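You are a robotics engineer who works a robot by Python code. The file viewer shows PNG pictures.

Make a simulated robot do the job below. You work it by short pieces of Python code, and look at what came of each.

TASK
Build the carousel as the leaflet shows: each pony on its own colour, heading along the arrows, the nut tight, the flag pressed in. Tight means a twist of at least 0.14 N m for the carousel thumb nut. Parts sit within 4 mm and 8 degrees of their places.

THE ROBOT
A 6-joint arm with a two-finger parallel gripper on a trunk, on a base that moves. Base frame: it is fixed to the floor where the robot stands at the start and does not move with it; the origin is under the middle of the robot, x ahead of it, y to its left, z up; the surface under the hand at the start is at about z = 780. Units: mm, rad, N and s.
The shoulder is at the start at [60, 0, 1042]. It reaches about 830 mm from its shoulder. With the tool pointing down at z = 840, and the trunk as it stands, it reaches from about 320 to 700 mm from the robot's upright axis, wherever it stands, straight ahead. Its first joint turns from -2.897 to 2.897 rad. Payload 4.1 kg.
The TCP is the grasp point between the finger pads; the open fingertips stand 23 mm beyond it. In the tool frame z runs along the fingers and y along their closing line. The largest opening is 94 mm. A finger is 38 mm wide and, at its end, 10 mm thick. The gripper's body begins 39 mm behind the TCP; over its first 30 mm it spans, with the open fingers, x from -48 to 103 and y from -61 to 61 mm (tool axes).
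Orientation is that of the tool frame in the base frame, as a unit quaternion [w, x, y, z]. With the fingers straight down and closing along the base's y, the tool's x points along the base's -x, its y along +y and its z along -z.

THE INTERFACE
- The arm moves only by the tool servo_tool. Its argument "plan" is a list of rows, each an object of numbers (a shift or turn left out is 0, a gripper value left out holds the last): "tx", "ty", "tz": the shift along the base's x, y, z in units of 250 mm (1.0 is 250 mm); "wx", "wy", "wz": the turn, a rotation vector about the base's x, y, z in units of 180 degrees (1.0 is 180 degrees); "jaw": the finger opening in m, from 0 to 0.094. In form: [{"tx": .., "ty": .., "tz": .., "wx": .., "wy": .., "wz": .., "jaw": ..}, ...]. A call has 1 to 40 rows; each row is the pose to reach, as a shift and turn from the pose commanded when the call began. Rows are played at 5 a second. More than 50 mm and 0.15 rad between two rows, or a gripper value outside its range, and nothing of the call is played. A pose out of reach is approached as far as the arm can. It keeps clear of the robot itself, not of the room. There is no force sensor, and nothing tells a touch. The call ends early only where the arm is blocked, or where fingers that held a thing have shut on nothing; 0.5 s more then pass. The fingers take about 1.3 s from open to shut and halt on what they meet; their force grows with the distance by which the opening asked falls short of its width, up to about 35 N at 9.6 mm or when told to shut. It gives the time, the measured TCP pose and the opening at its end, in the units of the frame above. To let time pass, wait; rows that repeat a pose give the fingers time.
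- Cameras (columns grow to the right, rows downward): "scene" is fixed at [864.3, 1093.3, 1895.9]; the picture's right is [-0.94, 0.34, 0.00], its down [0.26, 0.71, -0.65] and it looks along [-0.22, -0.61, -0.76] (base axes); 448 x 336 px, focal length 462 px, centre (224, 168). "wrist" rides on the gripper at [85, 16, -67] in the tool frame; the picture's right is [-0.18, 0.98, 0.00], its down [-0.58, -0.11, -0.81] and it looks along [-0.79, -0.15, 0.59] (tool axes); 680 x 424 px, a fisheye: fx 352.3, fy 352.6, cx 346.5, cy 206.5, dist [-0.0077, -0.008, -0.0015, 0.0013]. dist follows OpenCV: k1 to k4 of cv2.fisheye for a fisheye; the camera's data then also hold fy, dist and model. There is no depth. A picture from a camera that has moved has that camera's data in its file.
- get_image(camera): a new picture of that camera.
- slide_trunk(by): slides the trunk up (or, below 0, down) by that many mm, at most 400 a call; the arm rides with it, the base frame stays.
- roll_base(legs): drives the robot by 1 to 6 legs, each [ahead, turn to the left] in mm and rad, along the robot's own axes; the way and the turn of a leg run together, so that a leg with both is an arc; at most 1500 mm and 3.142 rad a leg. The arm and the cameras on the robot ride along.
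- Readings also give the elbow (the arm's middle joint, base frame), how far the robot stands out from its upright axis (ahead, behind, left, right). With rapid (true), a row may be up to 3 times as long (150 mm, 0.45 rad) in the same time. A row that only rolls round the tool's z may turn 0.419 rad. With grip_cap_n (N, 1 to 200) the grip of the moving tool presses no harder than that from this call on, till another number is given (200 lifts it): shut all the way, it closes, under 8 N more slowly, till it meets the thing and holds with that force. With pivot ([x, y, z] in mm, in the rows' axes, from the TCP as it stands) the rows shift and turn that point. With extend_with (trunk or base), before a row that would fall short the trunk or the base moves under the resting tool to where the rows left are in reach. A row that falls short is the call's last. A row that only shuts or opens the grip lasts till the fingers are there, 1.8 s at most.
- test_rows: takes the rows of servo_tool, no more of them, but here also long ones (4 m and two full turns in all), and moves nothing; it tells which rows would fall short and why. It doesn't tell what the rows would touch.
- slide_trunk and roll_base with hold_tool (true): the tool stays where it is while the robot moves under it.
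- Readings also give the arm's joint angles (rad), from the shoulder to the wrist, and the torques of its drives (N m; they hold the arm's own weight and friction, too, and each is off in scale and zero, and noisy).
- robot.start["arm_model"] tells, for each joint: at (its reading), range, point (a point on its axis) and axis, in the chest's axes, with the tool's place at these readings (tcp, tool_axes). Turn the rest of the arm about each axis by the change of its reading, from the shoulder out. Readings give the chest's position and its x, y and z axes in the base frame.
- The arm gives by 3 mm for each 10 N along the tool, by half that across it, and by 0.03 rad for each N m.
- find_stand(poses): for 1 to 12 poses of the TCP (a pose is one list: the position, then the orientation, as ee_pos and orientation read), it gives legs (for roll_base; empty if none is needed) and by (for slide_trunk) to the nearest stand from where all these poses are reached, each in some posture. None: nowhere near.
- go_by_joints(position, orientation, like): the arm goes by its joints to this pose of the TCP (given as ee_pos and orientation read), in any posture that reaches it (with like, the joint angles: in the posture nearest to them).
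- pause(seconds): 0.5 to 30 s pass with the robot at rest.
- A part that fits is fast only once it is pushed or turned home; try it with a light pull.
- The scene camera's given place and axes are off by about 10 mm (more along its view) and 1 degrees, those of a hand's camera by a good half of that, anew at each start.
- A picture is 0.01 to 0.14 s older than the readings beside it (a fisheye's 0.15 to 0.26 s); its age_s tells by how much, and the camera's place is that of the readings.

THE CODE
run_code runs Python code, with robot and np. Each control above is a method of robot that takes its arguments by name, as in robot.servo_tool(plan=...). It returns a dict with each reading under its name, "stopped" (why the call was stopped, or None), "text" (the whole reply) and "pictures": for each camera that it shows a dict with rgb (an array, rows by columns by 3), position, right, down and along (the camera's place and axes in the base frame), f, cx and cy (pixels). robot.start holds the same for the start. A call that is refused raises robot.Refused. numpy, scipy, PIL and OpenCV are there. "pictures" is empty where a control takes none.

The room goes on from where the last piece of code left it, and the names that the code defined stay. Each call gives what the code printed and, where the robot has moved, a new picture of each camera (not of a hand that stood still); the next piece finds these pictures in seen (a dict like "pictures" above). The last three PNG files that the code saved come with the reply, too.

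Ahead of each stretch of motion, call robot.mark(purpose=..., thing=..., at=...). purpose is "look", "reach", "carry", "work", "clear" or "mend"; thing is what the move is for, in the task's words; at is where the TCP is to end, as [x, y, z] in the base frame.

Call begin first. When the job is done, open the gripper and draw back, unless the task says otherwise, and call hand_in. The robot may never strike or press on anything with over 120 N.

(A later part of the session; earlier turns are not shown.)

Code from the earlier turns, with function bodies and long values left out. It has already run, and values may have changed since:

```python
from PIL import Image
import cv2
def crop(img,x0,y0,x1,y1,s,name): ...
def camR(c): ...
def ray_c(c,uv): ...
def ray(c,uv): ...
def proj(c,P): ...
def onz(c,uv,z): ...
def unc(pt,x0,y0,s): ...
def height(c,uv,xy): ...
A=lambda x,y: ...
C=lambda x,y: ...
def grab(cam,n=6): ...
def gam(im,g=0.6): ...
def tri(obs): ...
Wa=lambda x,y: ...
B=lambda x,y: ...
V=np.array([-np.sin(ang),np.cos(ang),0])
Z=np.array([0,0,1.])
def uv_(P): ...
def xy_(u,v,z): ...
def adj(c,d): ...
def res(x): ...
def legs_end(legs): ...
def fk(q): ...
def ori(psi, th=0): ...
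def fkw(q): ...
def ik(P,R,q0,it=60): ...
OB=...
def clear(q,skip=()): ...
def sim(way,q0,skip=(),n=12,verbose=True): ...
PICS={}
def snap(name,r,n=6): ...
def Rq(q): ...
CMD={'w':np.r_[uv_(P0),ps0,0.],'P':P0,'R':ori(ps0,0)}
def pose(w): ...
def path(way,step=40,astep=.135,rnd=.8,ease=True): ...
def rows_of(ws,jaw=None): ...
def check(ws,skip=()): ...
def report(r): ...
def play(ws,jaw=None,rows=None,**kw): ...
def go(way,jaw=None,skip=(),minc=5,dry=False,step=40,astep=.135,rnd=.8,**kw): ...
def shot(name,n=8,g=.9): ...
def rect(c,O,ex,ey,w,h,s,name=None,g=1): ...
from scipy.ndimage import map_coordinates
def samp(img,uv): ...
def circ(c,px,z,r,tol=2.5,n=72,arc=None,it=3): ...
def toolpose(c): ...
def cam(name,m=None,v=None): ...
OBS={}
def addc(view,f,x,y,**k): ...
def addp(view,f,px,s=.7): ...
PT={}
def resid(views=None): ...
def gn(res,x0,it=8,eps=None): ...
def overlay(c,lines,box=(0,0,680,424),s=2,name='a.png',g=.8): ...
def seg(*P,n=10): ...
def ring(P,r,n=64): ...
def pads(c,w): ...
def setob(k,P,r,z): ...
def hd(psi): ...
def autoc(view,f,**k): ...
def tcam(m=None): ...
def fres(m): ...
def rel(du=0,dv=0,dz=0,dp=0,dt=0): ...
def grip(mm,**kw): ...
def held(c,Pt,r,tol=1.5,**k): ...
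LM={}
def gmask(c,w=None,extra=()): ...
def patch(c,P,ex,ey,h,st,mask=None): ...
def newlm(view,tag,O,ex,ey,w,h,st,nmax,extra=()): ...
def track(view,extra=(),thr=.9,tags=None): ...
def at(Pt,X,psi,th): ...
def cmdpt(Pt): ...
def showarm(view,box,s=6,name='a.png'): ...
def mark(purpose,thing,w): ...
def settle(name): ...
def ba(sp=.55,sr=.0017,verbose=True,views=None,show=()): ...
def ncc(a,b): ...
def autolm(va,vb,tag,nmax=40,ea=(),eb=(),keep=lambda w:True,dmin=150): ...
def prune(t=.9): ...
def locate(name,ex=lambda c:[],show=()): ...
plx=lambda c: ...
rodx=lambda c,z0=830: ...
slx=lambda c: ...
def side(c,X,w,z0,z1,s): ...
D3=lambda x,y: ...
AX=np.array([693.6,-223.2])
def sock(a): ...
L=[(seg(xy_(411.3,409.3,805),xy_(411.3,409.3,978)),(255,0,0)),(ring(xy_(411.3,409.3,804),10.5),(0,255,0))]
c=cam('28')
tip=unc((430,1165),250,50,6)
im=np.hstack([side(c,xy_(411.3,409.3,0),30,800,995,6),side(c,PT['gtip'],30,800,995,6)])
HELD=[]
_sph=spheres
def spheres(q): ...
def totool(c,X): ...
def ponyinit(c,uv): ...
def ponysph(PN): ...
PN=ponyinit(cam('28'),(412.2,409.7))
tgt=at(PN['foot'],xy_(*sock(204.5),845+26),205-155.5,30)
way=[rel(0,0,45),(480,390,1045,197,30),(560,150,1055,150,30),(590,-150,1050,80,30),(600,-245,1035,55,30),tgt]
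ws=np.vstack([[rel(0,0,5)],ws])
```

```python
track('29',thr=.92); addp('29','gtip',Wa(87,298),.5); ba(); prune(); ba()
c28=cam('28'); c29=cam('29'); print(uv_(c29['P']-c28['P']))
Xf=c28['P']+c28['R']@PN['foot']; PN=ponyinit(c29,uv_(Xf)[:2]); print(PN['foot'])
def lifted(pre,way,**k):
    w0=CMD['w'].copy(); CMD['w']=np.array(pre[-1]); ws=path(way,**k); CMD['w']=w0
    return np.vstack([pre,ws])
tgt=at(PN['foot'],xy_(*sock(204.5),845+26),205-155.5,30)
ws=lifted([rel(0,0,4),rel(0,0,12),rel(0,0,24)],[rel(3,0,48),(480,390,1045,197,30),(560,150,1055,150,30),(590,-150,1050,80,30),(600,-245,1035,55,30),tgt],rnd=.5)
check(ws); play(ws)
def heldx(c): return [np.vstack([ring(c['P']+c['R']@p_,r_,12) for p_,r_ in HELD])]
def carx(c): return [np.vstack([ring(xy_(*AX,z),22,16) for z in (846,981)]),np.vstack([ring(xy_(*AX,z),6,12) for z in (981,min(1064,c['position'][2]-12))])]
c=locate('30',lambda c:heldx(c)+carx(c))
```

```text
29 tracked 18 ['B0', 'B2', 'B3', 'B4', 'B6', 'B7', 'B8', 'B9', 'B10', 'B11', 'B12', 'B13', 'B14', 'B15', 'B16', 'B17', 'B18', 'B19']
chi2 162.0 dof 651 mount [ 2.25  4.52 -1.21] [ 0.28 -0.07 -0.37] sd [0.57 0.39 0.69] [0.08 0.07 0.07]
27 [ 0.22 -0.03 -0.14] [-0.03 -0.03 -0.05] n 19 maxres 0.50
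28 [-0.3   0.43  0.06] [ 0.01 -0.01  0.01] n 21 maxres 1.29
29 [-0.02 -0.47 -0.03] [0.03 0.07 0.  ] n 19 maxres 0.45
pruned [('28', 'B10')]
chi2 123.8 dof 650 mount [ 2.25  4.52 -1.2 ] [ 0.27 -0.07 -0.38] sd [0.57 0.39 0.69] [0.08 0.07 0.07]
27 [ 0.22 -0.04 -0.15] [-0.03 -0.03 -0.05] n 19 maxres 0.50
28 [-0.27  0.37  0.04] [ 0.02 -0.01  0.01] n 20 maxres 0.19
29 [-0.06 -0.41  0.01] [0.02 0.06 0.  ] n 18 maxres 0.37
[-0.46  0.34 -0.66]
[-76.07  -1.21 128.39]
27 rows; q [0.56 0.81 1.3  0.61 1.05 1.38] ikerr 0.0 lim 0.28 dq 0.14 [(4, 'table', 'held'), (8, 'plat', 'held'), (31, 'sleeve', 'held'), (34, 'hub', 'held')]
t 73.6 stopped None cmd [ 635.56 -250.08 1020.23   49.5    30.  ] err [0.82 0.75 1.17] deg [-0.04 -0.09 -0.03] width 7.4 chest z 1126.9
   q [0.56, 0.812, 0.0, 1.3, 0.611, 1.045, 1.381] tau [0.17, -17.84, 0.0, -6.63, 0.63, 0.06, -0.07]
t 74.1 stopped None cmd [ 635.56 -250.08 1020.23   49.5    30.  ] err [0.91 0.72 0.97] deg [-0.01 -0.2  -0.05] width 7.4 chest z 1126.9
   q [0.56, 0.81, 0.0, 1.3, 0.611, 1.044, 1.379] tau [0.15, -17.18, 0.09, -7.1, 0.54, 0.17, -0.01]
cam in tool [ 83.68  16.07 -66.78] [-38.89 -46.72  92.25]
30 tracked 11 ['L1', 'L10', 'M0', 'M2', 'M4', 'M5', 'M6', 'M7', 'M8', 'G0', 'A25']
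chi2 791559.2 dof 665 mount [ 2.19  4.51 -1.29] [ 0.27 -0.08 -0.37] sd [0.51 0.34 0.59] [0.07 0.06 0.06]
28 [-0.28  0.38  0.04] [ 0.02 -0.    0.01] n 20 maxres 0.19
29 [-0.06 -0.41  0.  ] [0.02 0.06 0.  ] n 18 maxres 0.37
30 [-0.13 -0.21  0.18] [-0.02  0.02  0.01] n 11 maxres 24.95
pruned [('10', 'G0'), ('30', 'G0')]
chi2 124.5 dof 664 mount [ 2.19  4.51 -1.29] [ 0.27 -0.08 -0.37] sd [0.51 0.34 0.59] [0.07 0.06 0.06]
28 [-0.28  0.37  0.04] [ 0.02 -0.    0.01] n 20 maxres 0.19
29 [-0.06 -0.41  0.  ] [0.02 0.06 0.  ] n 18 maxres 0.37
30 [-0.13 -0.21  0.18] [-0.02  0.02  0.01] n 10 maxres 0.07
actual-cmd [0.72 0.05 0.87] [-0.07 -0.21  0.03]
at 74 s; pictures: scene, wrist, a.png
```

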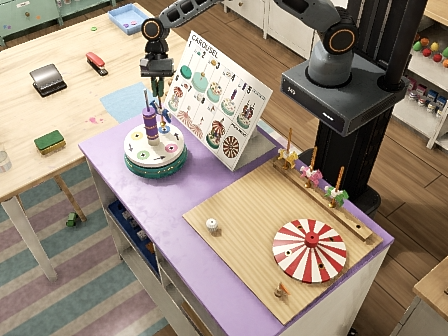

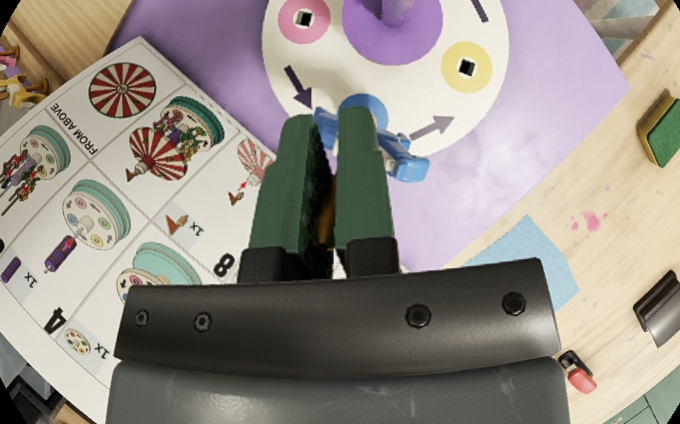

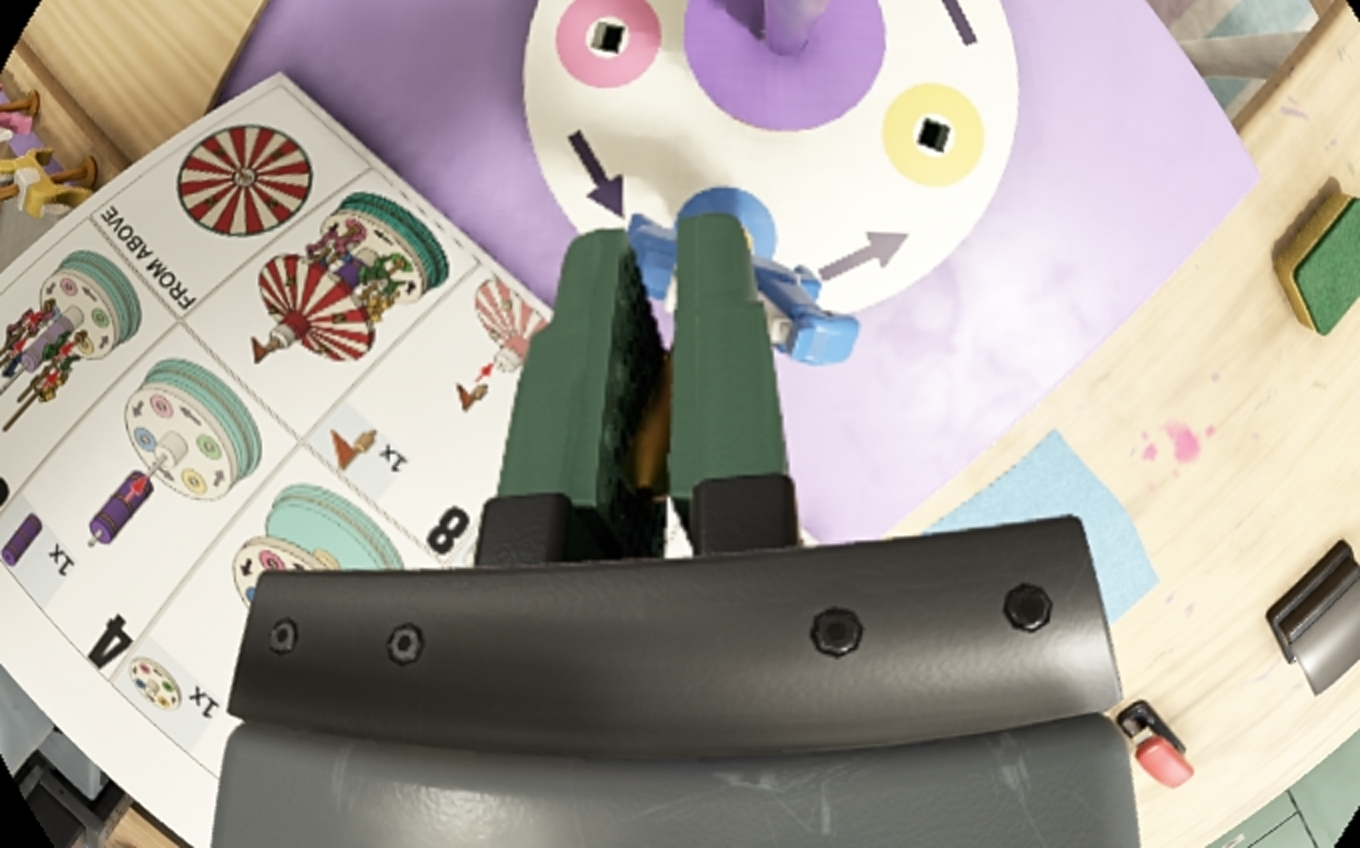

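```python
LM.pop('G0',None); LM.pop('B10',None); [OBS.pop(k) for k in list(OBS) if k[1] in('G0','B10')]
AOFF={'green':0,'pink':90,'blue':180,'yellow':270}
RS=np.mean([np.linalg.norm((PT[f]-PT['hub'])[:2]) for f in AOFF]); print('RS',RS)
PL={'c':AX.copy(),'a':24.5,'z':846.}
def platfit(c,use,arcs={}):
    obs=[]
    for f in use:
        X=xy_(*(PL['c']+66*hd(PL['a']+AOFF[f])),PL['z']); d=circ(c,proj(c,X)[0],PL['z'],20.8,2.5,arc=arcs.get(f)); print('  ',f,uv_(d['ctr']),'r %.2f frac %.2f'%(d['r'],d['frac'])); obs.append((f,d['edge']))
    def res(x):
        r=[]
        for f,e in obs:
            E=onz(c,e,x[3]); r.append((np.linalg.norm(E[:,:2]-xy_(*(x[:2]+66*hd(x[2]+AOFF[f])),0)[:2],axis=1)-x[4])/.4)
        return np.r_[np.concatenate(r),(x[3]-846)/1.,(x[4]-20.85)/.15]
    x,rr,sd=gn(res,np.r_[PL['c'],PL['a'],PL['z'],20.85]); print('platform',x,'sd',sd,'rms',rr.std()*.4)
    PL.update(c=x[:2],a=x[2],z=x[3])
def sockp(f): return xy_(*(PL['c']+66*hd(PL['a']+AOFF[f])),PL['z'])
platfit(c,['pink','yellow','blue'],{'blue':(-45,95)})
print('foot offset',uv_(sockp('blue')-c['P']-c['R']@PN['foot']),'heading err',np.degrees(np.arctan2(*uv_(c['R']@PN['head'])[1::-1]))-(PL['a']+270-360))
def cmp(a,b,box,s,name='a.png'):
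    x0,y0,x1,y1=box; ims=[]
    for v in (a,b):
        im=cv2.resize(gam(PICS[v]['img'][y0:y1,x0:x1],.8).astype(np.uint8),None,fx=s,fy=s,interpolation=cv2.INTER_CUBIC)
        im[::10*s,::3]=255; im[::3,::10*s]=255; ims.append(im)
    Image.fromarray(np.vstack(ims)).save(name)
cmp('29','30',(305,100,440,190),8)
```

```text
RS 65.99468555813242
   pink [ 665.98 -163.63  846.  ] r 20.90 frac 0.74
   yellow [ 721.52 -283.67  846.  ] r 20.82 frac 1.00
   blue [ 633.62 -251.32  846.  ] r 20.79 frac 1.00
platform [ 693.65 -223.66   24.82  846.63   20.79] sd [0.04 0.04 0.04 0.18 0.03] rms 0.13693618206623545
foot offset [ -1.05  -0.68 -25.23] heading err -0.39851743991231103
at 74 s; pictures: a.png
```

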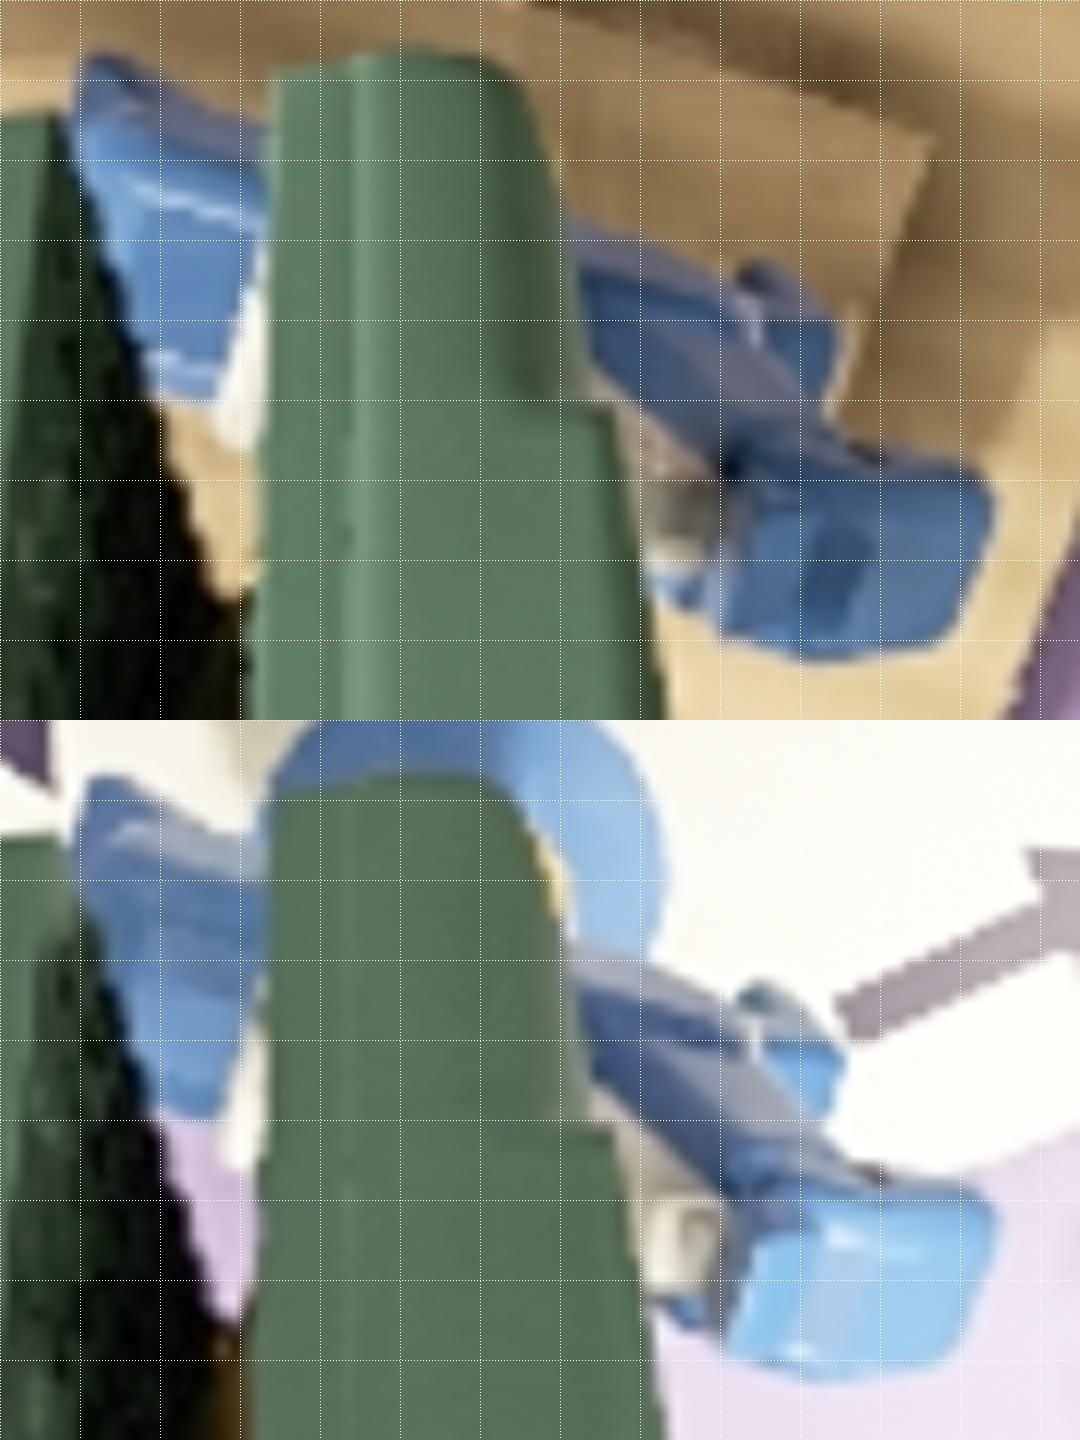

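```python
from scipy.optimize import minimize
def ngf(img):
    g=cv2.GaussianBlur(img,(0,0),.9); gx=cv2.Sobel(g,-1,1,0)/8; gy=cv2.Sobel(g,-1,0,1)/8
    J=np.stack([(gx*gx-gy*gy).sum(2),2*(gx*gy).sum(2)],-1); m=(gx*gx+gy*gy).sum(2)
    return J/(cv2.GaussianBlur(m,(0,0),2.5)+15)[...,None]
def shift(a,b,box):
    A_,B_=ngf(PICS[a]['img']),ngf(PICS[b]['img']); x0,y0,x1,y1=box; yy,xx=np.mgrid[y0:y1,x0:x1]; T=A_[y0:y1,x0:x1]
    Bc=B_[y0-10:y1+10,x0-10:x1+10]
    def f(d):
        S=np.stack([map_coordinates(Bc[...,k],[yy-y0+10+d[1],xx-x0+10+d[0]],order=3) for k in (0,1)],-1); return -(S*T).sum()/np.sqrt((S*S).sum()*(T*T).sum())
    d0=min([(i,j) for i in range(-4,5) for j in range(-4,5)],key=f); o=minimize(f,d0,method='Powell'); return o.x,-o.fun
for n,b in [('rear leg',(311,103,324,114)),('front leg',(395,129,414,149)),('head',(398,156,434,187)),('saddle',(325,135,336,156))]: print(n,shift('29','30',b))
print('28>29 rear leg',shift('28','29',(311,103,324,114)))
overlay(c,[(ring(c['P']+c['R']@(PN['foot']+2.5*PN['up']+[0,.7,0]),10.75),(255,0,0))],(335,90,395,140),14,'a.png',1);
```

```text
rear leg (array([0.5 , 0.61]), np.float32(0.726461))
front leg (array([0.41, 0.26]), np.float32(0.5675622))
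head (array([0.42, 0.06]), np.float32(0.72947985))
saddle (array([0.21, 0.57]), np.float32(0.7816855))
28>29 rear leg (array([ 0.15, -0.03]), np.float32(0.79817253))
at 74 s; pictures: a.png
```

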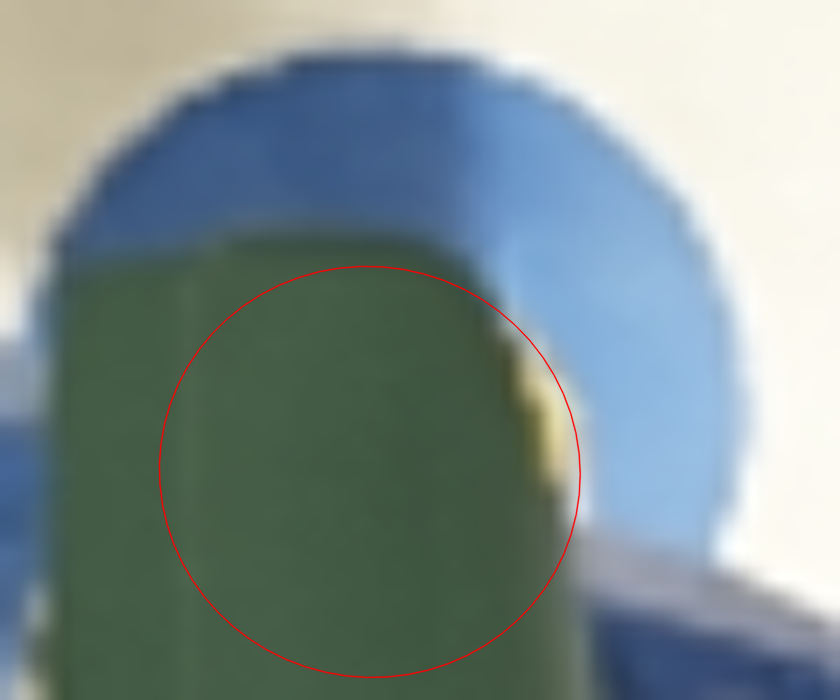

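```python
def applyshift(PN,c,px):
    X=c['P']+c['R']@(PN['foot']+25*PN['up']); d=onz(c,proj(c,X)[0]+px,X[2])-X; PN['foot']=PN['foot']+c['R'].T@d*1.3
def footoff(c,f):
    e=uv_(sockp(f)-c['P']-c['R']@PN['foot']); h=(PL['a']+AOFF[f]+90-np.degrees(np.arctan2(*uv_(c['R']@PN['head'])[1::-1]))+180)%360-180
    print('to go',e,'turn %.2f'%h); return e,h
applyshift(PN,c,[.45,.43]); e,h=footoff(c,'blue')
play([rel(e[0]*.7,e[1]*.7,-3,h*.6),rel(e[0],e[1],-6,h)])
c=locate('31',lambda c:heldx(c)+carx(c)); platfit(c,['pink','yellow','blue'],{'blue':(-45,95)}); e,h=footoff(c,'blue')
```

```text
to go [ -1.03  -0.15 -25.23] turn 0.40
t 74.8 stopped None cmd [ 634.53 -250.23 1014.23   49.9    30.  ] err [-0.7   0.31  1.77] deg [-0.01 -0.2  -0.45] width 7.4 chest z 1126.9
   q [0.562, 0.813, 0.0, 1.312, 0.616, 1.033, 1.367] tau [-0.14, -16.72, 0.16, -7.06, 0.52, 0.11, 0.04]
t 75.3 stopped None cmd [ 634.53 -250.23 1014.23   49.9    30.  ] err [-0.5   0.56  1.57] deg [-0.06 -0.13 -0.28] width 7.4 chest z 1126.9
   q [0.562, 0.813, 0.0, 1.312, 0.616, 1.035, 1.368] tau [0.39, -17.42, 0.04, -6.82, 0.56, 0.11, 0.02]
cam in tool [ 83.84  15.68 -65.03] [-38.85 -46.68  92.43]
31 tracked 10 ['L1', 'L10', 'M0', 'M2', 'M4', 'M5', 'M6', 'M7', 'M8', 'A25']
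chi2 129.8 dof 684 mount [ 2.16  4.57 -1.47] [ 0.27 -0.09 -0.36] sd [0.49 0.33 0.56] [0.06 0.06 0.05]
29 [-0.07 -0.41 -0.  ] [0.02 0.06 0.  ] n 18 maxres 0.37
30 [-0.22  0.07 -0.15] [-0.02  0.01  0.01] n 10 maxres 0.09
31 [ 0.04 -0.5   0.66] [-0.02  0.03 -0.01] n 10 maxres 0.20
pruned []
chi2 129.8 dof 684 mount [ 2.16  4.57 -1.47] [ 0.27 -0.09 -0.36] sd [0.49 0.33 0.56] [0.06 0.06 0.05]
29 [-0.07 -0.41 -0.  ] [0.02 0.06 0.  ] n 18 maxres 0.37
30 [-0.22  0.07 -0.15] [-0.02  0.01  0.01] n 10 maxres 0.09
31 [ 0.04 -0.5   0.66] [-0.02  0.03 -0.01] n 10 maxres 0.20
actual-cmd [-0.33  0.16  1.22] [-0.09 -0.15 -0.3 ]
   pink [ 665.75 -163.49  846.63] r 20.82 frac 0.68
   yellow [ 721.05 -282.94  846.63] r 20.74 frac 1.00
   blue [ 633.78 -250.64  846.63] r 20.53 frac 1.00
platform [ 693.39 -223.17   24.83  845.97   20.81] sd [0.04 0.04 0.04 0.19 0.03] rms 0.12546546832965844
to go [  0.95   0.42 -20.24] turn 0.33
at 75 s; pictures: scene, wrist, a.png
```

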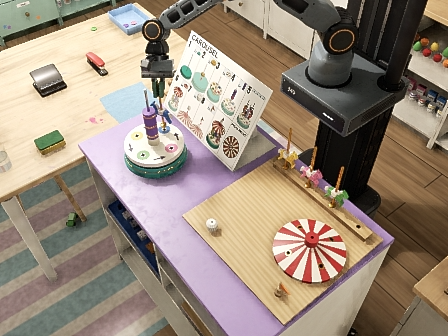

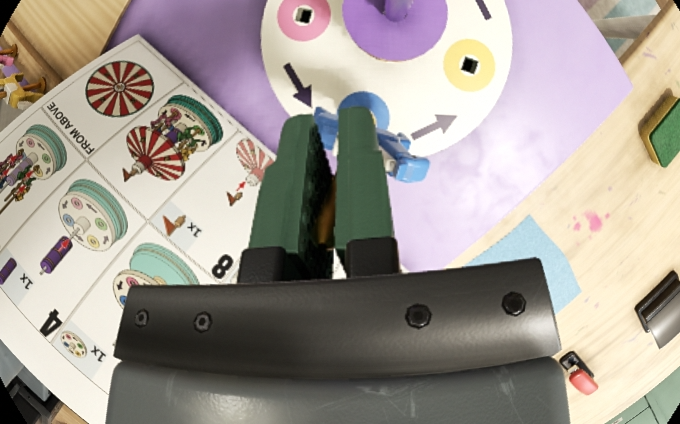

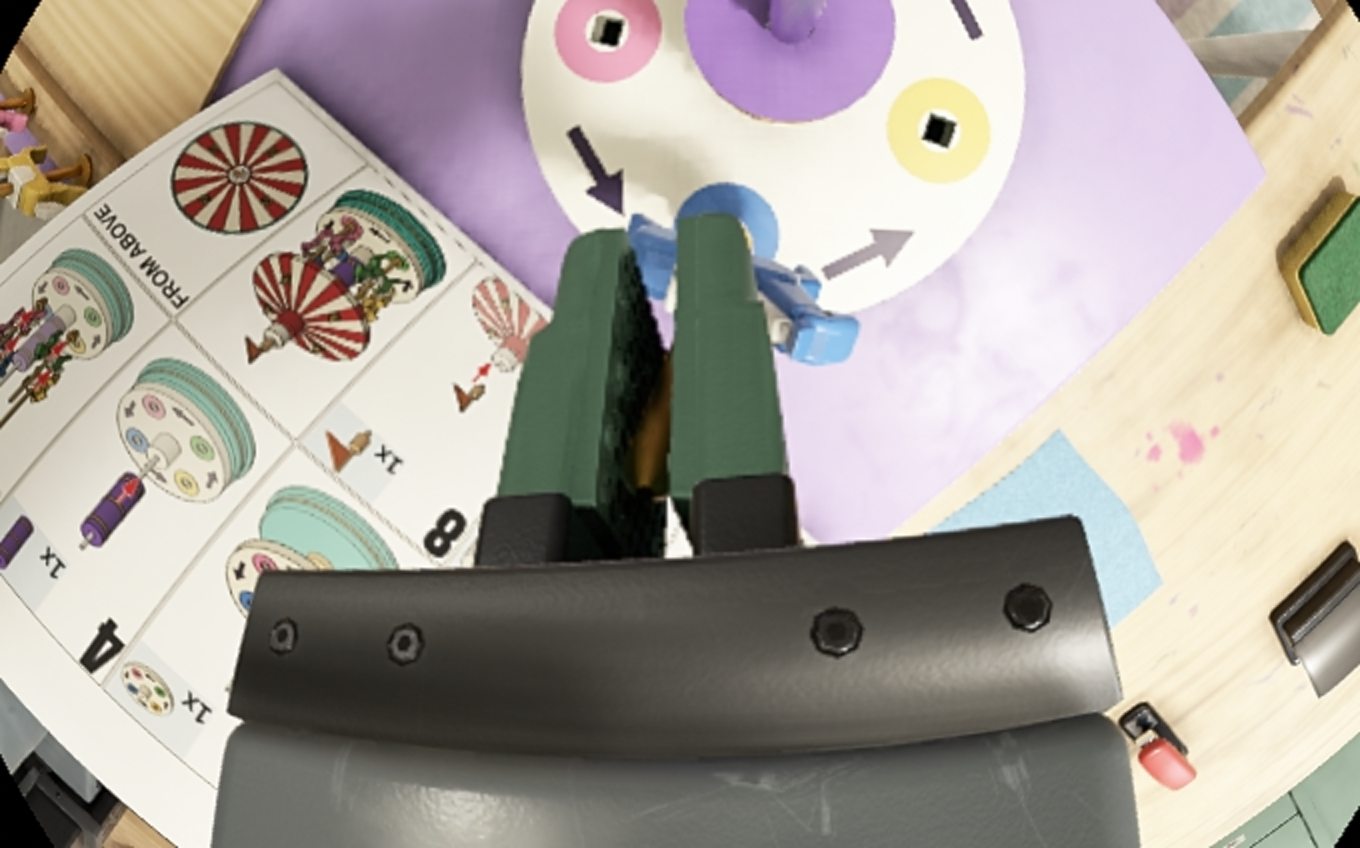

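```python
du,dv=.75,.35
play([rel(du,dv,-1.5),rel(du,dv,-3.5),rel(du,dv,-6),rel(du,dv,-8.5),rel(du,dv,-11)])
c=locate('32',lambda c:heldx(c)+carx(c)); platfit(c,['pink','yellow','blue'],{'blue':(-45,95)}); e,h=footoff(c,'blue')
BOX=[('rear leg',(311,103,324,114)),('front leg',(395,129,414,149)),('head',(398,156,434,187)),('saddle',(325,135,336,156))]
for n,b in BOX: print(n,shift('31','32',b))
```

```text
t 76.8 stopped None cmd [ 635.28 -249.88 1003.23   49.9    30.  ] err [0.2  0.12 0.57] deg [-0.01 -0.2  -0.45] width 7.4 chest z 1126.9
   q [0.562, 0.833, 0.0, 1.314, 0.623, 1.018, 1.353] tau [-0.01, -17.0, 0.28, -6.59, 0.63, 0.04, -0.02]
t 77.3 stopped None cmd [ 635.28 -249.88 1003.23   49.9    30.  ] err [0.33 0.18 0.47] deg [-0.15 -0.12 -0.46] width 7.4 chest z 1126.9
   q [0.562, 0.833, 0.0, 1.314, 0.623, 1.016, 1.353] tau [0.22, -17.56, 0.11, -7.06, 0.54, 0.12, 0.04]
cam in tool [ 82.12  15.72 -68.14] [-38.78 -46.66  92.23]
32 tracked 10 ['L1', 'L10', 'M0', 'M2', 'M4', 'M5', 'M6', 'M7', 'M8', 'A25']
chi2 131.9 dof 704 mount [ 2.08  4.56 -1.4 ] [ 0.28 -0.1  -0.37] sd [0.48 0.32 0.55] [0.06 0.06 0.05]
30 [-0.15 -0.04 -0.24] [-0.04 -0.01  0.01] n 10 maxres 0.16
31 [ 0.11 -0.62  0.57] [-0.04  0.01 -0.01] n 10 maxres 0.20
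32 [-0.17  0.31  0.28] [0.04 0.05 0.  ] n 10 maxres 0.13
pruned []
chi2 131.9 dof 704 mount [ 2.08  4.56 -1.4 ] [ 0.28 -0.1  -0.37] sd [0.48 0.32 0.55] [0.06 0.06 0.05]
30 [-0.15 -0.04 -0.24] [-0.04 -0.01  0.01] n 10 maxres 0.16
31 [ 0.11 -0.62  0.57] [-0.04  0.01 -0.01] n 10 maxres 0.20
32 [-0.17  0.31  0.28] [0.04 0.05 0.  ] n 10 maxres 0.13
actual-cmd [-0.67 -0.59  0.65] [-0.08 -0.14 -0.36]
   pink [ 665.92 -163.81  845.97] r 20.83 frac 0.65
   yellow [ 721.26 -283.56  845.97] r 20.76 frac 1.00
   blue [ 633.52 -251.29  845.97] r 20.83 frac 1.00
platform [ 693.54 -223.67   24.8   845.88   20.78] sd [0.04 0.04 0.04 0.18 0.03] rms 0.12906435493194865
to go [ 0.69  0.36 -8.77] turn 0.36
rear leg (array([-0.01, -0.08]), np.float32(0.9233565))
front leg (array([-0.14,  0.09]), np.float32(0.8238721))
head (array([-0.05,  0.04]), np.float32(0.97769535))
saddle (array([-0.02, -0.04]), np.float32(0.99565697))
at 77 s; pictures: scene, wrist, a.png
```

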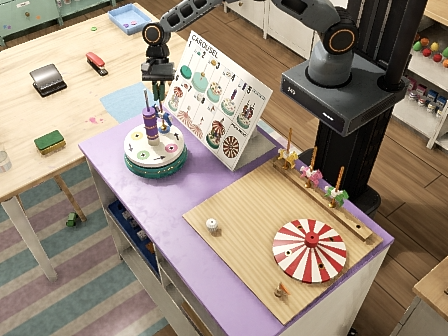

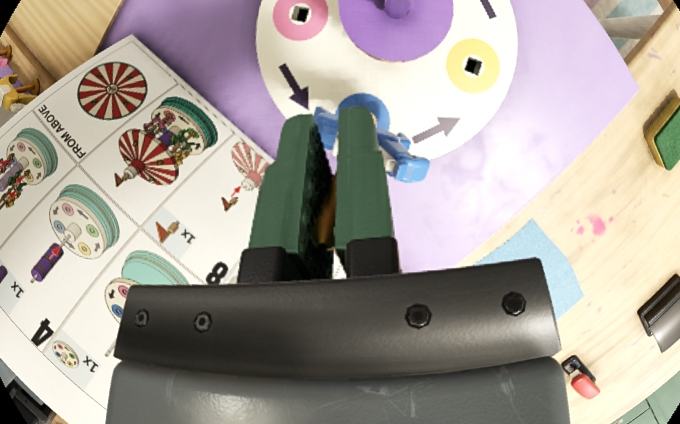

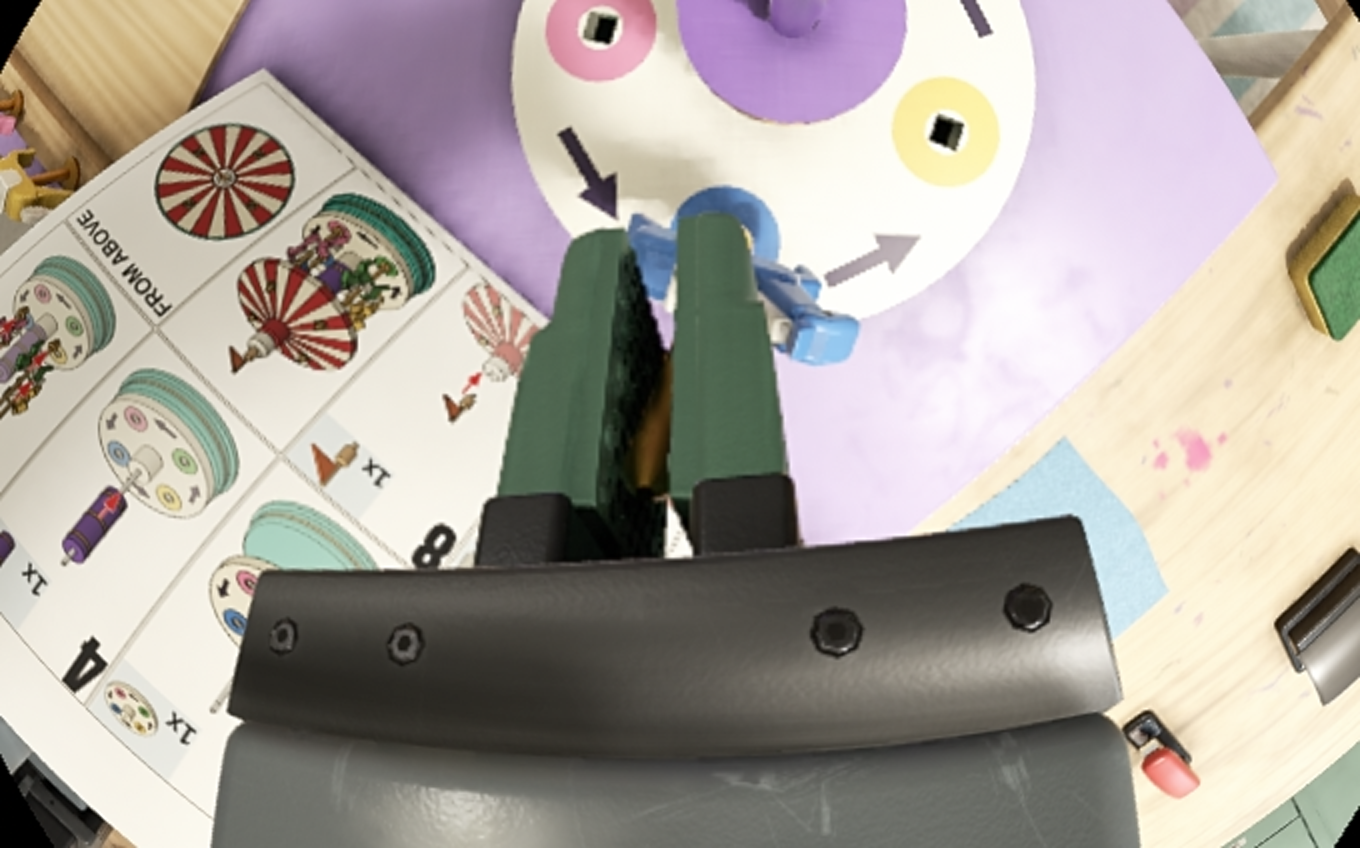

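```python
du,dv=.5,.3
play([rel(du,dv,-2),rel(du,dv,-5),rel(du,dv,-7.5),rel(du,dv,-9.5)])
c=locate('33',lambda c:heldx(c)+carx(c)); platfit(c,['pink','yellow','blue'],{'blue':(-45,95)}); e,h=footoff(c,'blue')
for n,b in BOX: print(n,shift('31','33',b))
```

```text
t 78.4 stopped None cmd [ 635.78 -249.58  993.73   49.9    30.  ] err [-0.93  0.15  0.77] deg [-0.08 -0.08  0.25] width 7.4 chest z 1126.9
   q [0.562, 0.855, 0.0, 1.304, 0.625, 1.011, 1.339] tau [0.49, -17.74, 0.2, -6.55, 0.58, 0.04, -0.06]
t 78.9 stopped None cmd [ 635.78 -249.58  993.73   49.9    30.  ] err [-1.06  0.09  0.57] deg [-0.08 -0.08  0.25] width 7.4 chest z 1126.9
   q [0.562, 0.855, 0.0, 1.306, 0.627, 1.011, 1.337] tau [0.14, -17.78, 0.13, -6.78, 0.56, 0.1, -0.02]
cam in tool [ 83.25  16.83 -65.99] [-38.74 -46.78  92.5 ]
33 tracked 11 ['L1', 'L8', 'L10', 'M0', 'M2', 'M4', 'M5', 'M6', 'M7', 'M8', 'A25']
chi2 134.7 dof 726 mount [ 2.11  4.59 -1.51] [ 0.28 -0.1  -0.36] sd [0.47 0.31 0.54] [0.06 0.06 0.05]
31 [ 0.03 -0.48  0.5 ] [-0.03  0.01 -0.01] n 10 maxres 0.17
32 [-0.25  0.46  0.21] [0.05 0.06 0.  ] n 10 maxres 0.15
33 [ 0.26 -0.56  0.26] [-0.01 -0.02  0.  ] n 11 maxres 0.15
pruned []
chi2 134.7 dof 726 mount [ 2.11  4.59 -1.51] [ 0.28 -0.1  -0.36] sd [0.47 0.31 0.54] [0.06 0.06 0.05]
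31 [ 0.03 -0.48  0.5 ] [-0.03  0.01 -0.01] n 10 maxres 0.17
32 [-0.25  0.46  0.21] [0.05 0.06 0.  ] n 10 maxres 0.15
33 [ 0.26 -0.56  0.26] [-0.01 -0.02  0.  ] n 11 maxres 0.15
actual-cmd [-0.59 -1.06  0.09] [-0.07 -0.1   0.21]
   pink [ 665.14 -163.74  845.88] r 20.83 frac 0.64
   yellow [ 721.79 -282.96  845.88] r 20.76 frac 1.00
   blue [ 633.82 -251.42  845.88] r 20.65 frac 1.00
platform [ 693.41 -223.31   25.38  845.97   20.78] sd [0.04 0.04 0.04 0.18 0.03] rms 0.13037403449562407
to go [0.35 0.25 1.38] turn 0.37
rear leg (array([-0.12, -0.03]), np.float32(0.8593693))
front leg (array([-0.25, -0.04]), np.float32(0.8475978))
head (array([-0.15,  0.04]), np.float32(0.97556007))
saddle (array([-0.07, -0.01]), np.float32(0.9368383))
at 79 s; pictures: scene, wrist, a.png
```

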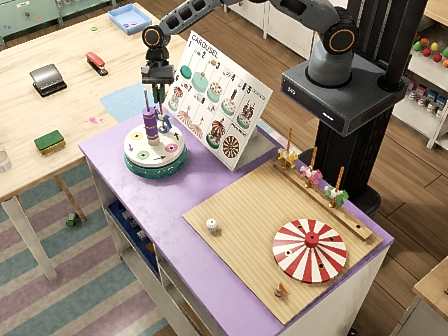

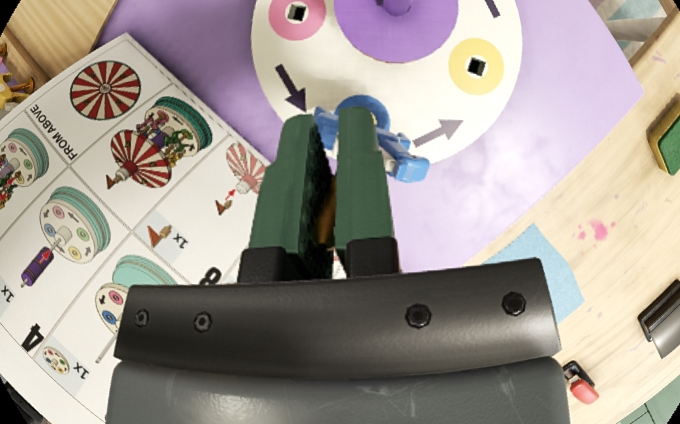

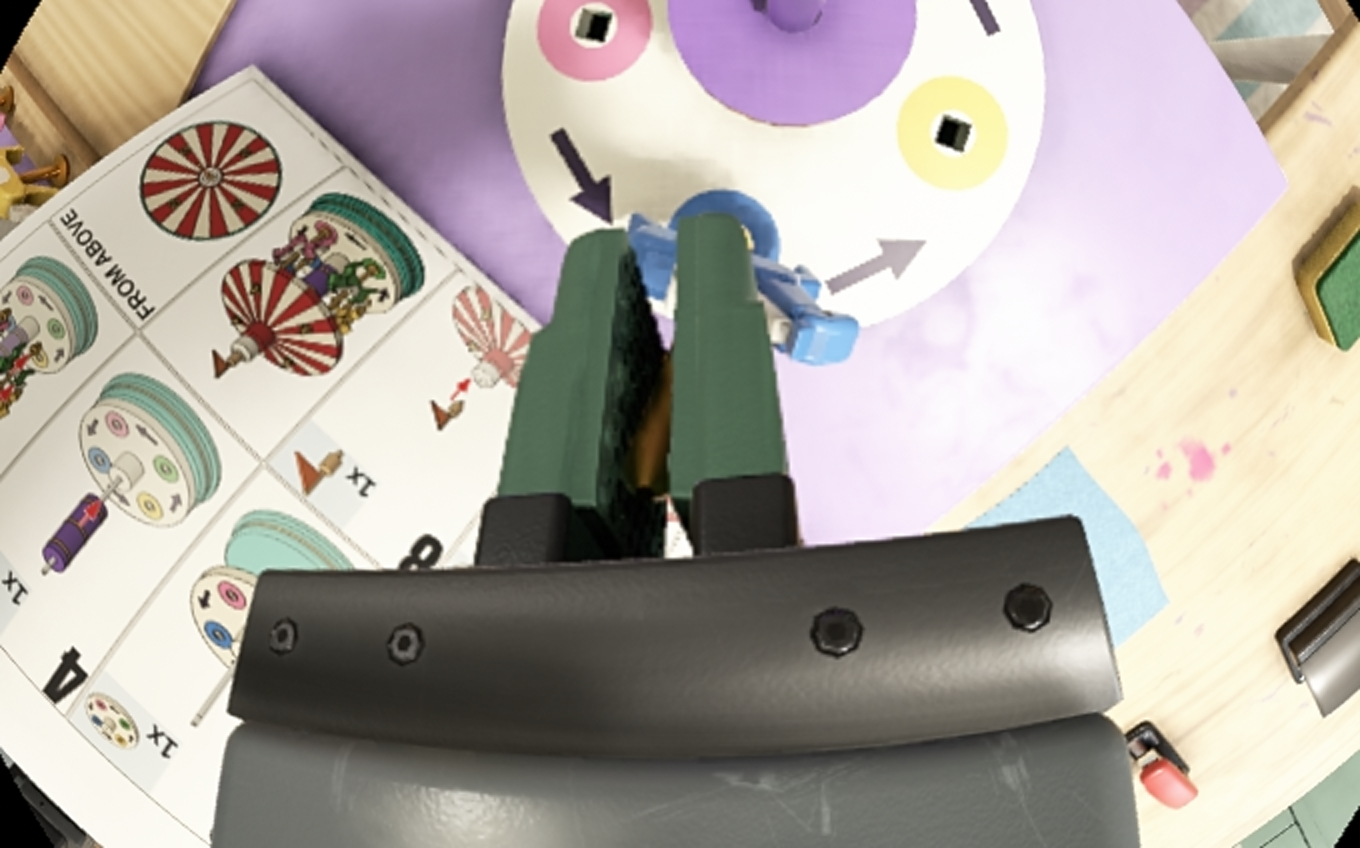

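```python
mark('clear','blue pony',CMD['w'])
grip(30); shot('34'); HELD[:]=[]; c=cam('34'); track('34',carx(c),thr=.92); ba(); c=cam('34'); platfit(c,['pink','yellow'])
X=sockp('blue')
overlay(c,[(seg(X,X+176*Z),(255,0,0)),(ring(X+2.5*Z,10.75),(0,255,0))],(250,50,480,260),6,'b.png');
```

```text
t 79.7 stopped None cmd [ 635.78 -249.58  993.73   49.9    30.  ] err [-0.99 -0.04  0.57] deg [-0.08 -0.08  0.25] width 30.6 chest z 1126.9
   q [0.562, 0.855, 0.0, 1.306, 0.627, 1.011, 1.337] tau [-0.03, -17.71, 0.21, -6.5, 0.5, 0.14, 0.03]
cam in tool [ 83.2   16.83 -65.9 ] [-38.75 -46.77  92.5 ]
34 tracked 10 ['L1', 'L8', 'M0', 'M2', 'M4', 'M5', 'M6', 'M7', 'M8', 'A25']
chi2 135.9 dof 746 mount [ 2.12  4.6  -1.57] [ 0.28 -0.1  -0.36] sd [0.47 0.31 0.54] [0.06 0.06 0.05]
32 [-0.29  0.54  0.17] [0.05 0.06 0.  ] n 10 maxres 0.14
33 [ 0.21 -0.47  0.22] [-0.01 -0.02  0.  ] n 11 maxres 0.14
34 [ 0.18 -0.38  0.17] [-0.01 -0.01  0.  ] n 10 maxres 0.11
   pink [ 665.08 -163.63  845.97] r 20.83 frac 0.64
   yellow [ 721.69 -282.85  845.97] r 20.77 frac 1.00
platform [ 693.38 -223.26   25.42  845.86   20.8 ] sd [0.06 0.05 0.05 0.19 0.04] rms 0.10847536720537009
at 80 s; pictures: scene, wrist, a.png, b.png
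```

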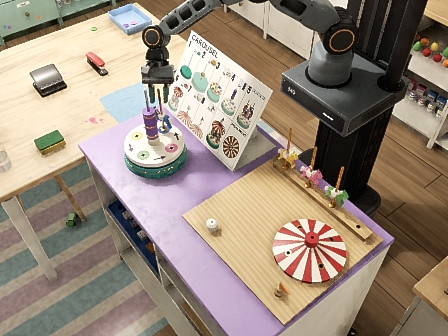

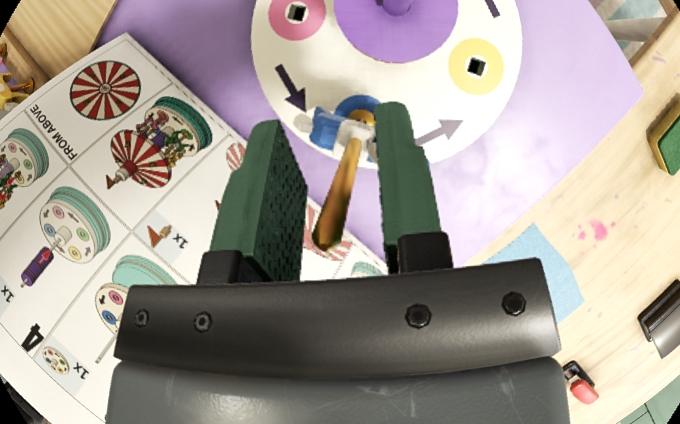

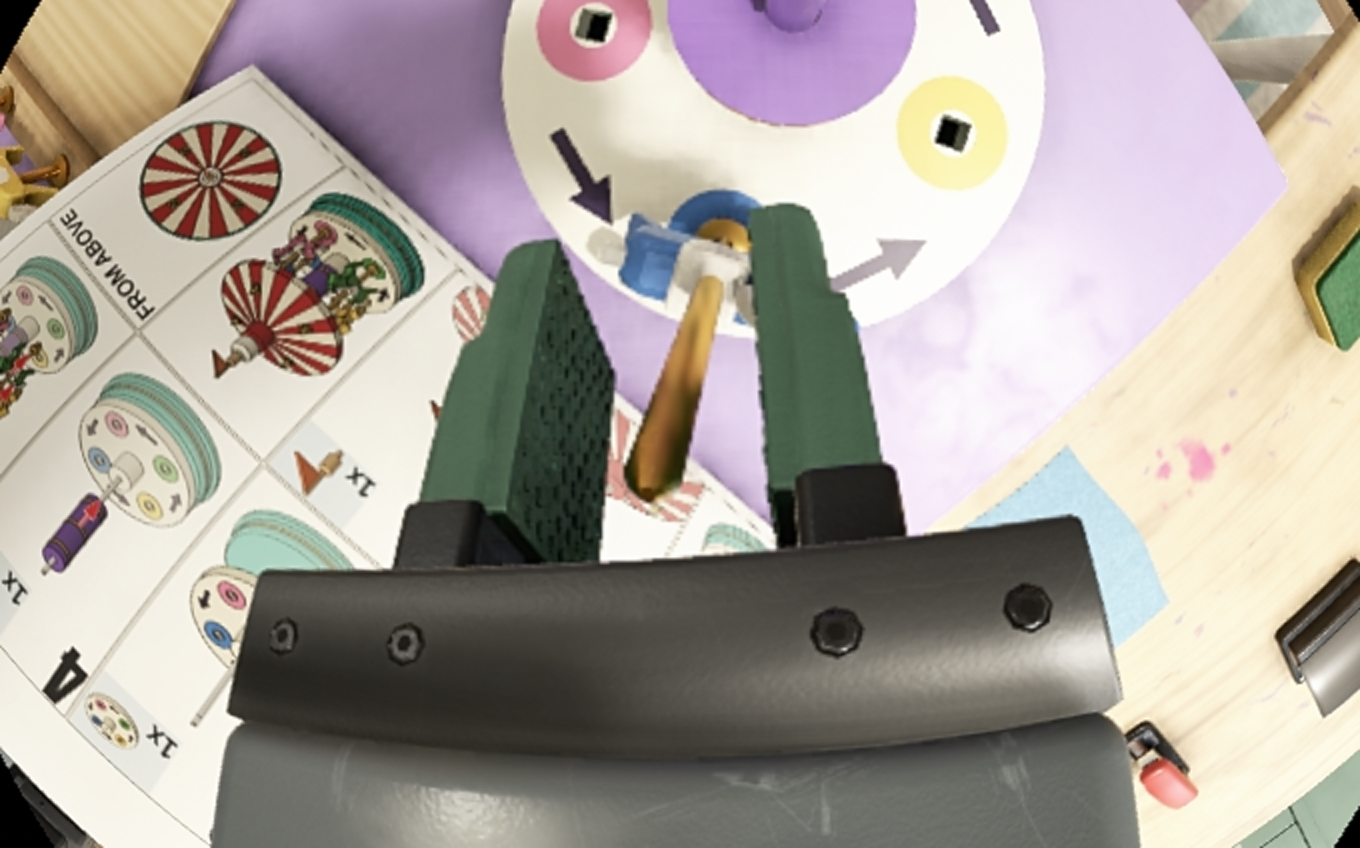

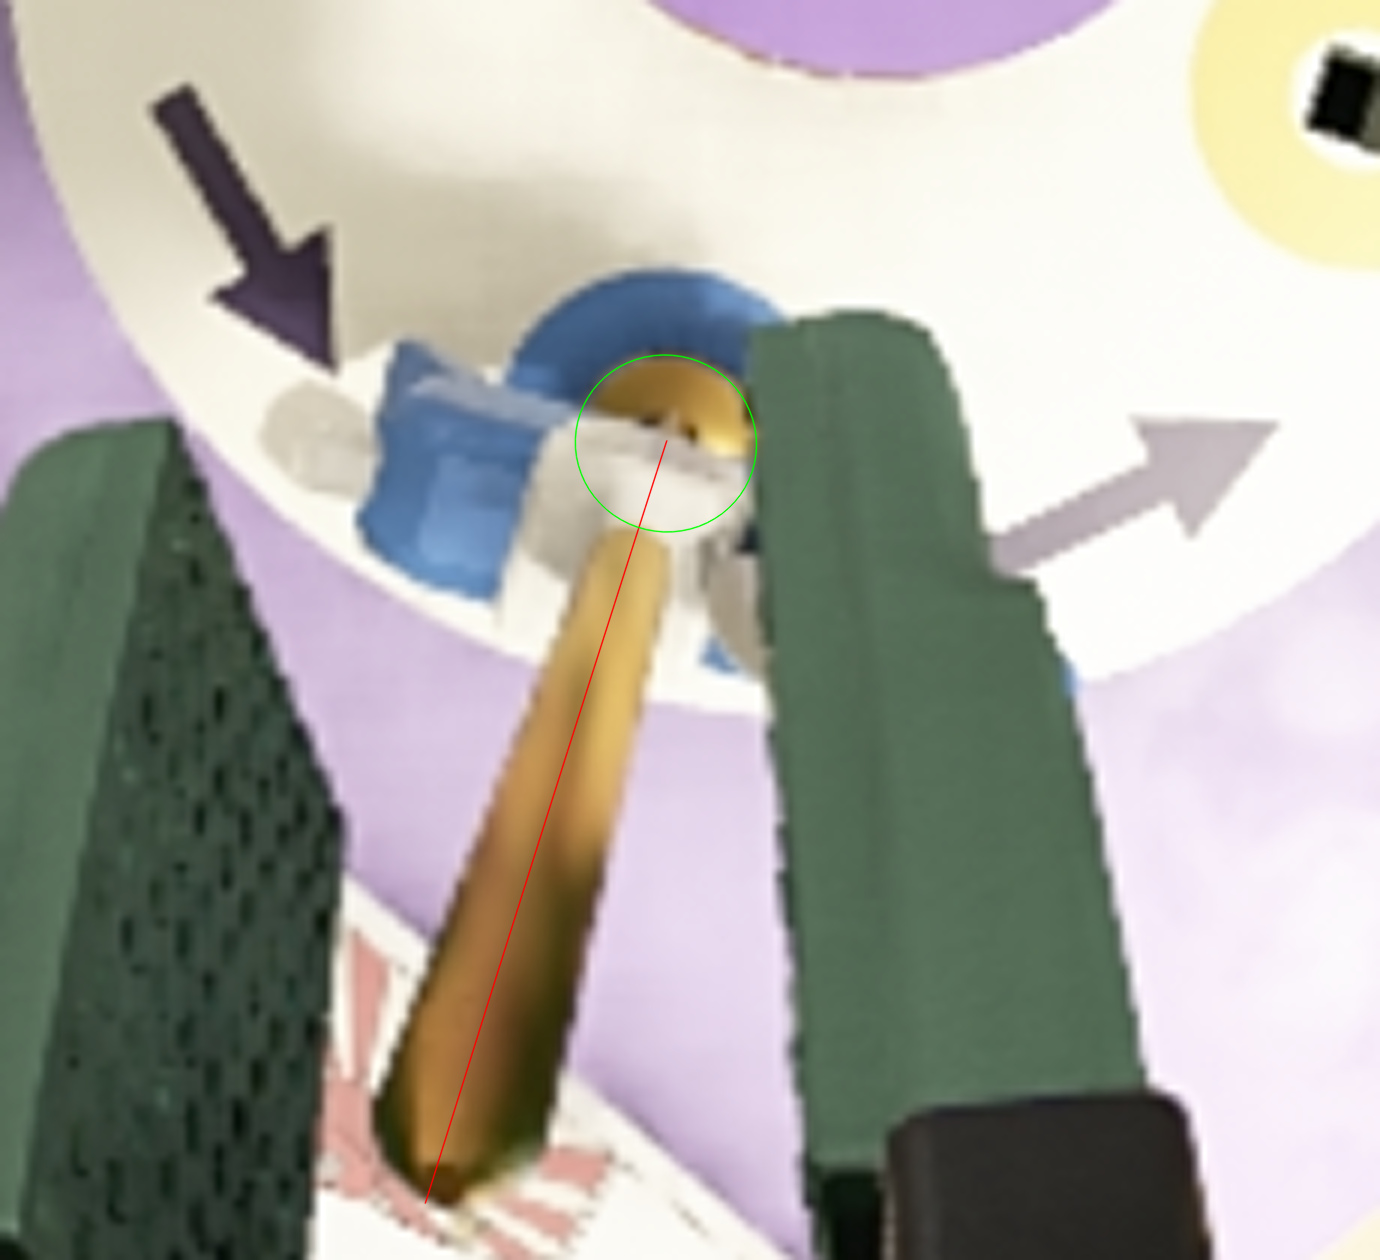

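```python
FW=[30]
def spheres(q):
    S=_sph(q); P,R,_,_=fkw(q)
    S+=[(P+R@p_,r_,'held') for p_,r_ in HELD]
    S+=[(P+R@[x,s*(FW[0]/2+5),z],5,'finger') for s in (1,-1) for x in (-15,0,15) for z in (19,0,-20)]
    return S
setob('Pb',sockp('blue'),4.5,1021)
g=(412.0,209.6,953,205,30); mark('reach','pink pony',g)
way=[rel(-3,-3,75),(590,-150,1085,85,30),(450,140,1050,185,30),(413,208,1020,205,30),g]
ws=path(way,rnd=.5); ws=np.vstack([ws[:-1],[(ws[-2]*.3+ws[-1]*.7)],ws[-1:]]); print(ws[:3],ws[-6:])
em,lim,cl=check(ws); assert cl>=5 and lim>.05
play(ws); c=locate('35')
L=[(seg(xy_(412,209.6,805),xy_(412,209.6,980)),(255,0,0)),(ring(xy_(412,209.6,807.5),10.75),(0,255,0))]
overlay(c,L,(250,50,480,260),6,'b.png');
```

```text
[[ 635.15 -250.21 1009.54   49.9    30.  ]
 [ 633.69 -251.   1041.16   50.06   30.  ]
 [ 626.58 -237.58 1070.14   55.02   30.  ]] [[ 435.52  166.59 1038.23  192.82   30.  ]
 [ 421.36  192.64 1025.39  200.47   30.  ]
 [ 412.88  208.12  992.54  204.84   30.  ]
 [ 412.2   209.28  966.19  205.     30.  ]
 [ 412.06  209.5   956.96  205.     30.  ]
 [ 412.    209.6   953.    205.     30.  ]]
26 rows; q [-0.61  0.67  1.8   0.08  1.19  0.1 ] ikerr 0.0 lim 0.61 dq 0.09 [(9, 'pp', 'finger'), (10, 'Pb', 'finger'), (21, 'sleeve', 'finger'), (27, 'rod', 'finger')]
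t 85.3 stopped None cmd [412.  209.6 953.  205.   30. ] err [-2.07  1.05  0.2 ] deg [-0.19  0.01 -0.3 ] width 30.6 chest z 1126.9
   q [-0.616, 0.674, 0.0, 1.799, 0.086, 1.189, 0.113] tau [0.29, -13.65, 0.22, -4.93, 0.06, 0.54, 0.0]
t 85.8 stopped None cmd [412.  209.6 953.  205.   30. ] err [-2.11  0.95  0.4 ] deg [-0.22 -0.1  -0.39] width 30.6 chest z 1126.9
   q [-0.614, 0.674, 0.0, 1.799, 0.086, 1.189, 0.113] tau [0.17, -14.14, 0.25, -4.42, 0.01, 0.65, 0.02]
cam in tool [ 83.74  14.04 -68.35] [-38.85 -46.79  92.23]
35 tracked 3 ['B6', 'B9', 'B15']
chi2 152.4 dof 752 mount [ 2.08  4.63 -1.53] [ 0.3  -0.1  -0.36] sd [0.47 0.31 0.53] [0.05 0.06 0.05]
33 [ 0.2  -0.49  0.22] [-0.01 -0.02  0.  ] n 11 maxres 0.15
34 [ 0.17 -0.4   0.17] [-0.01 -0.01  0.01] n 10 maxres 0.11
35 [-0.23  0.25 -0.42] [ 0.05  0.07 -0.01] n 3 maxres 0.23
pruned [('27', 'B6')]
chi2 138.0 dof 750 mount [ 2.11  4.61 -1.56] [ 0.29 -0.1  -0.36] sd [0.47 0.31 0.54] [0.06 0.06 0.05]
33 [ 0.21 -0.49  0.22] [-0.01 -0.02  0.  ] n 11 maxres 0.15
34 [ 0.17 -0.4   0.17] [-0.01 -0.01  0.01] n 10 maxres 0.11
35 [-0.29  0.12 -0.27] [ 0.02  0.06 -0.02] n 3 maxres 0.14
actual-cmd [-1.37  0.68  0.54] [-0.16 -0.06 -0.33]
at 86 s; pictures: scene, wrist, a.png, b.png
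```

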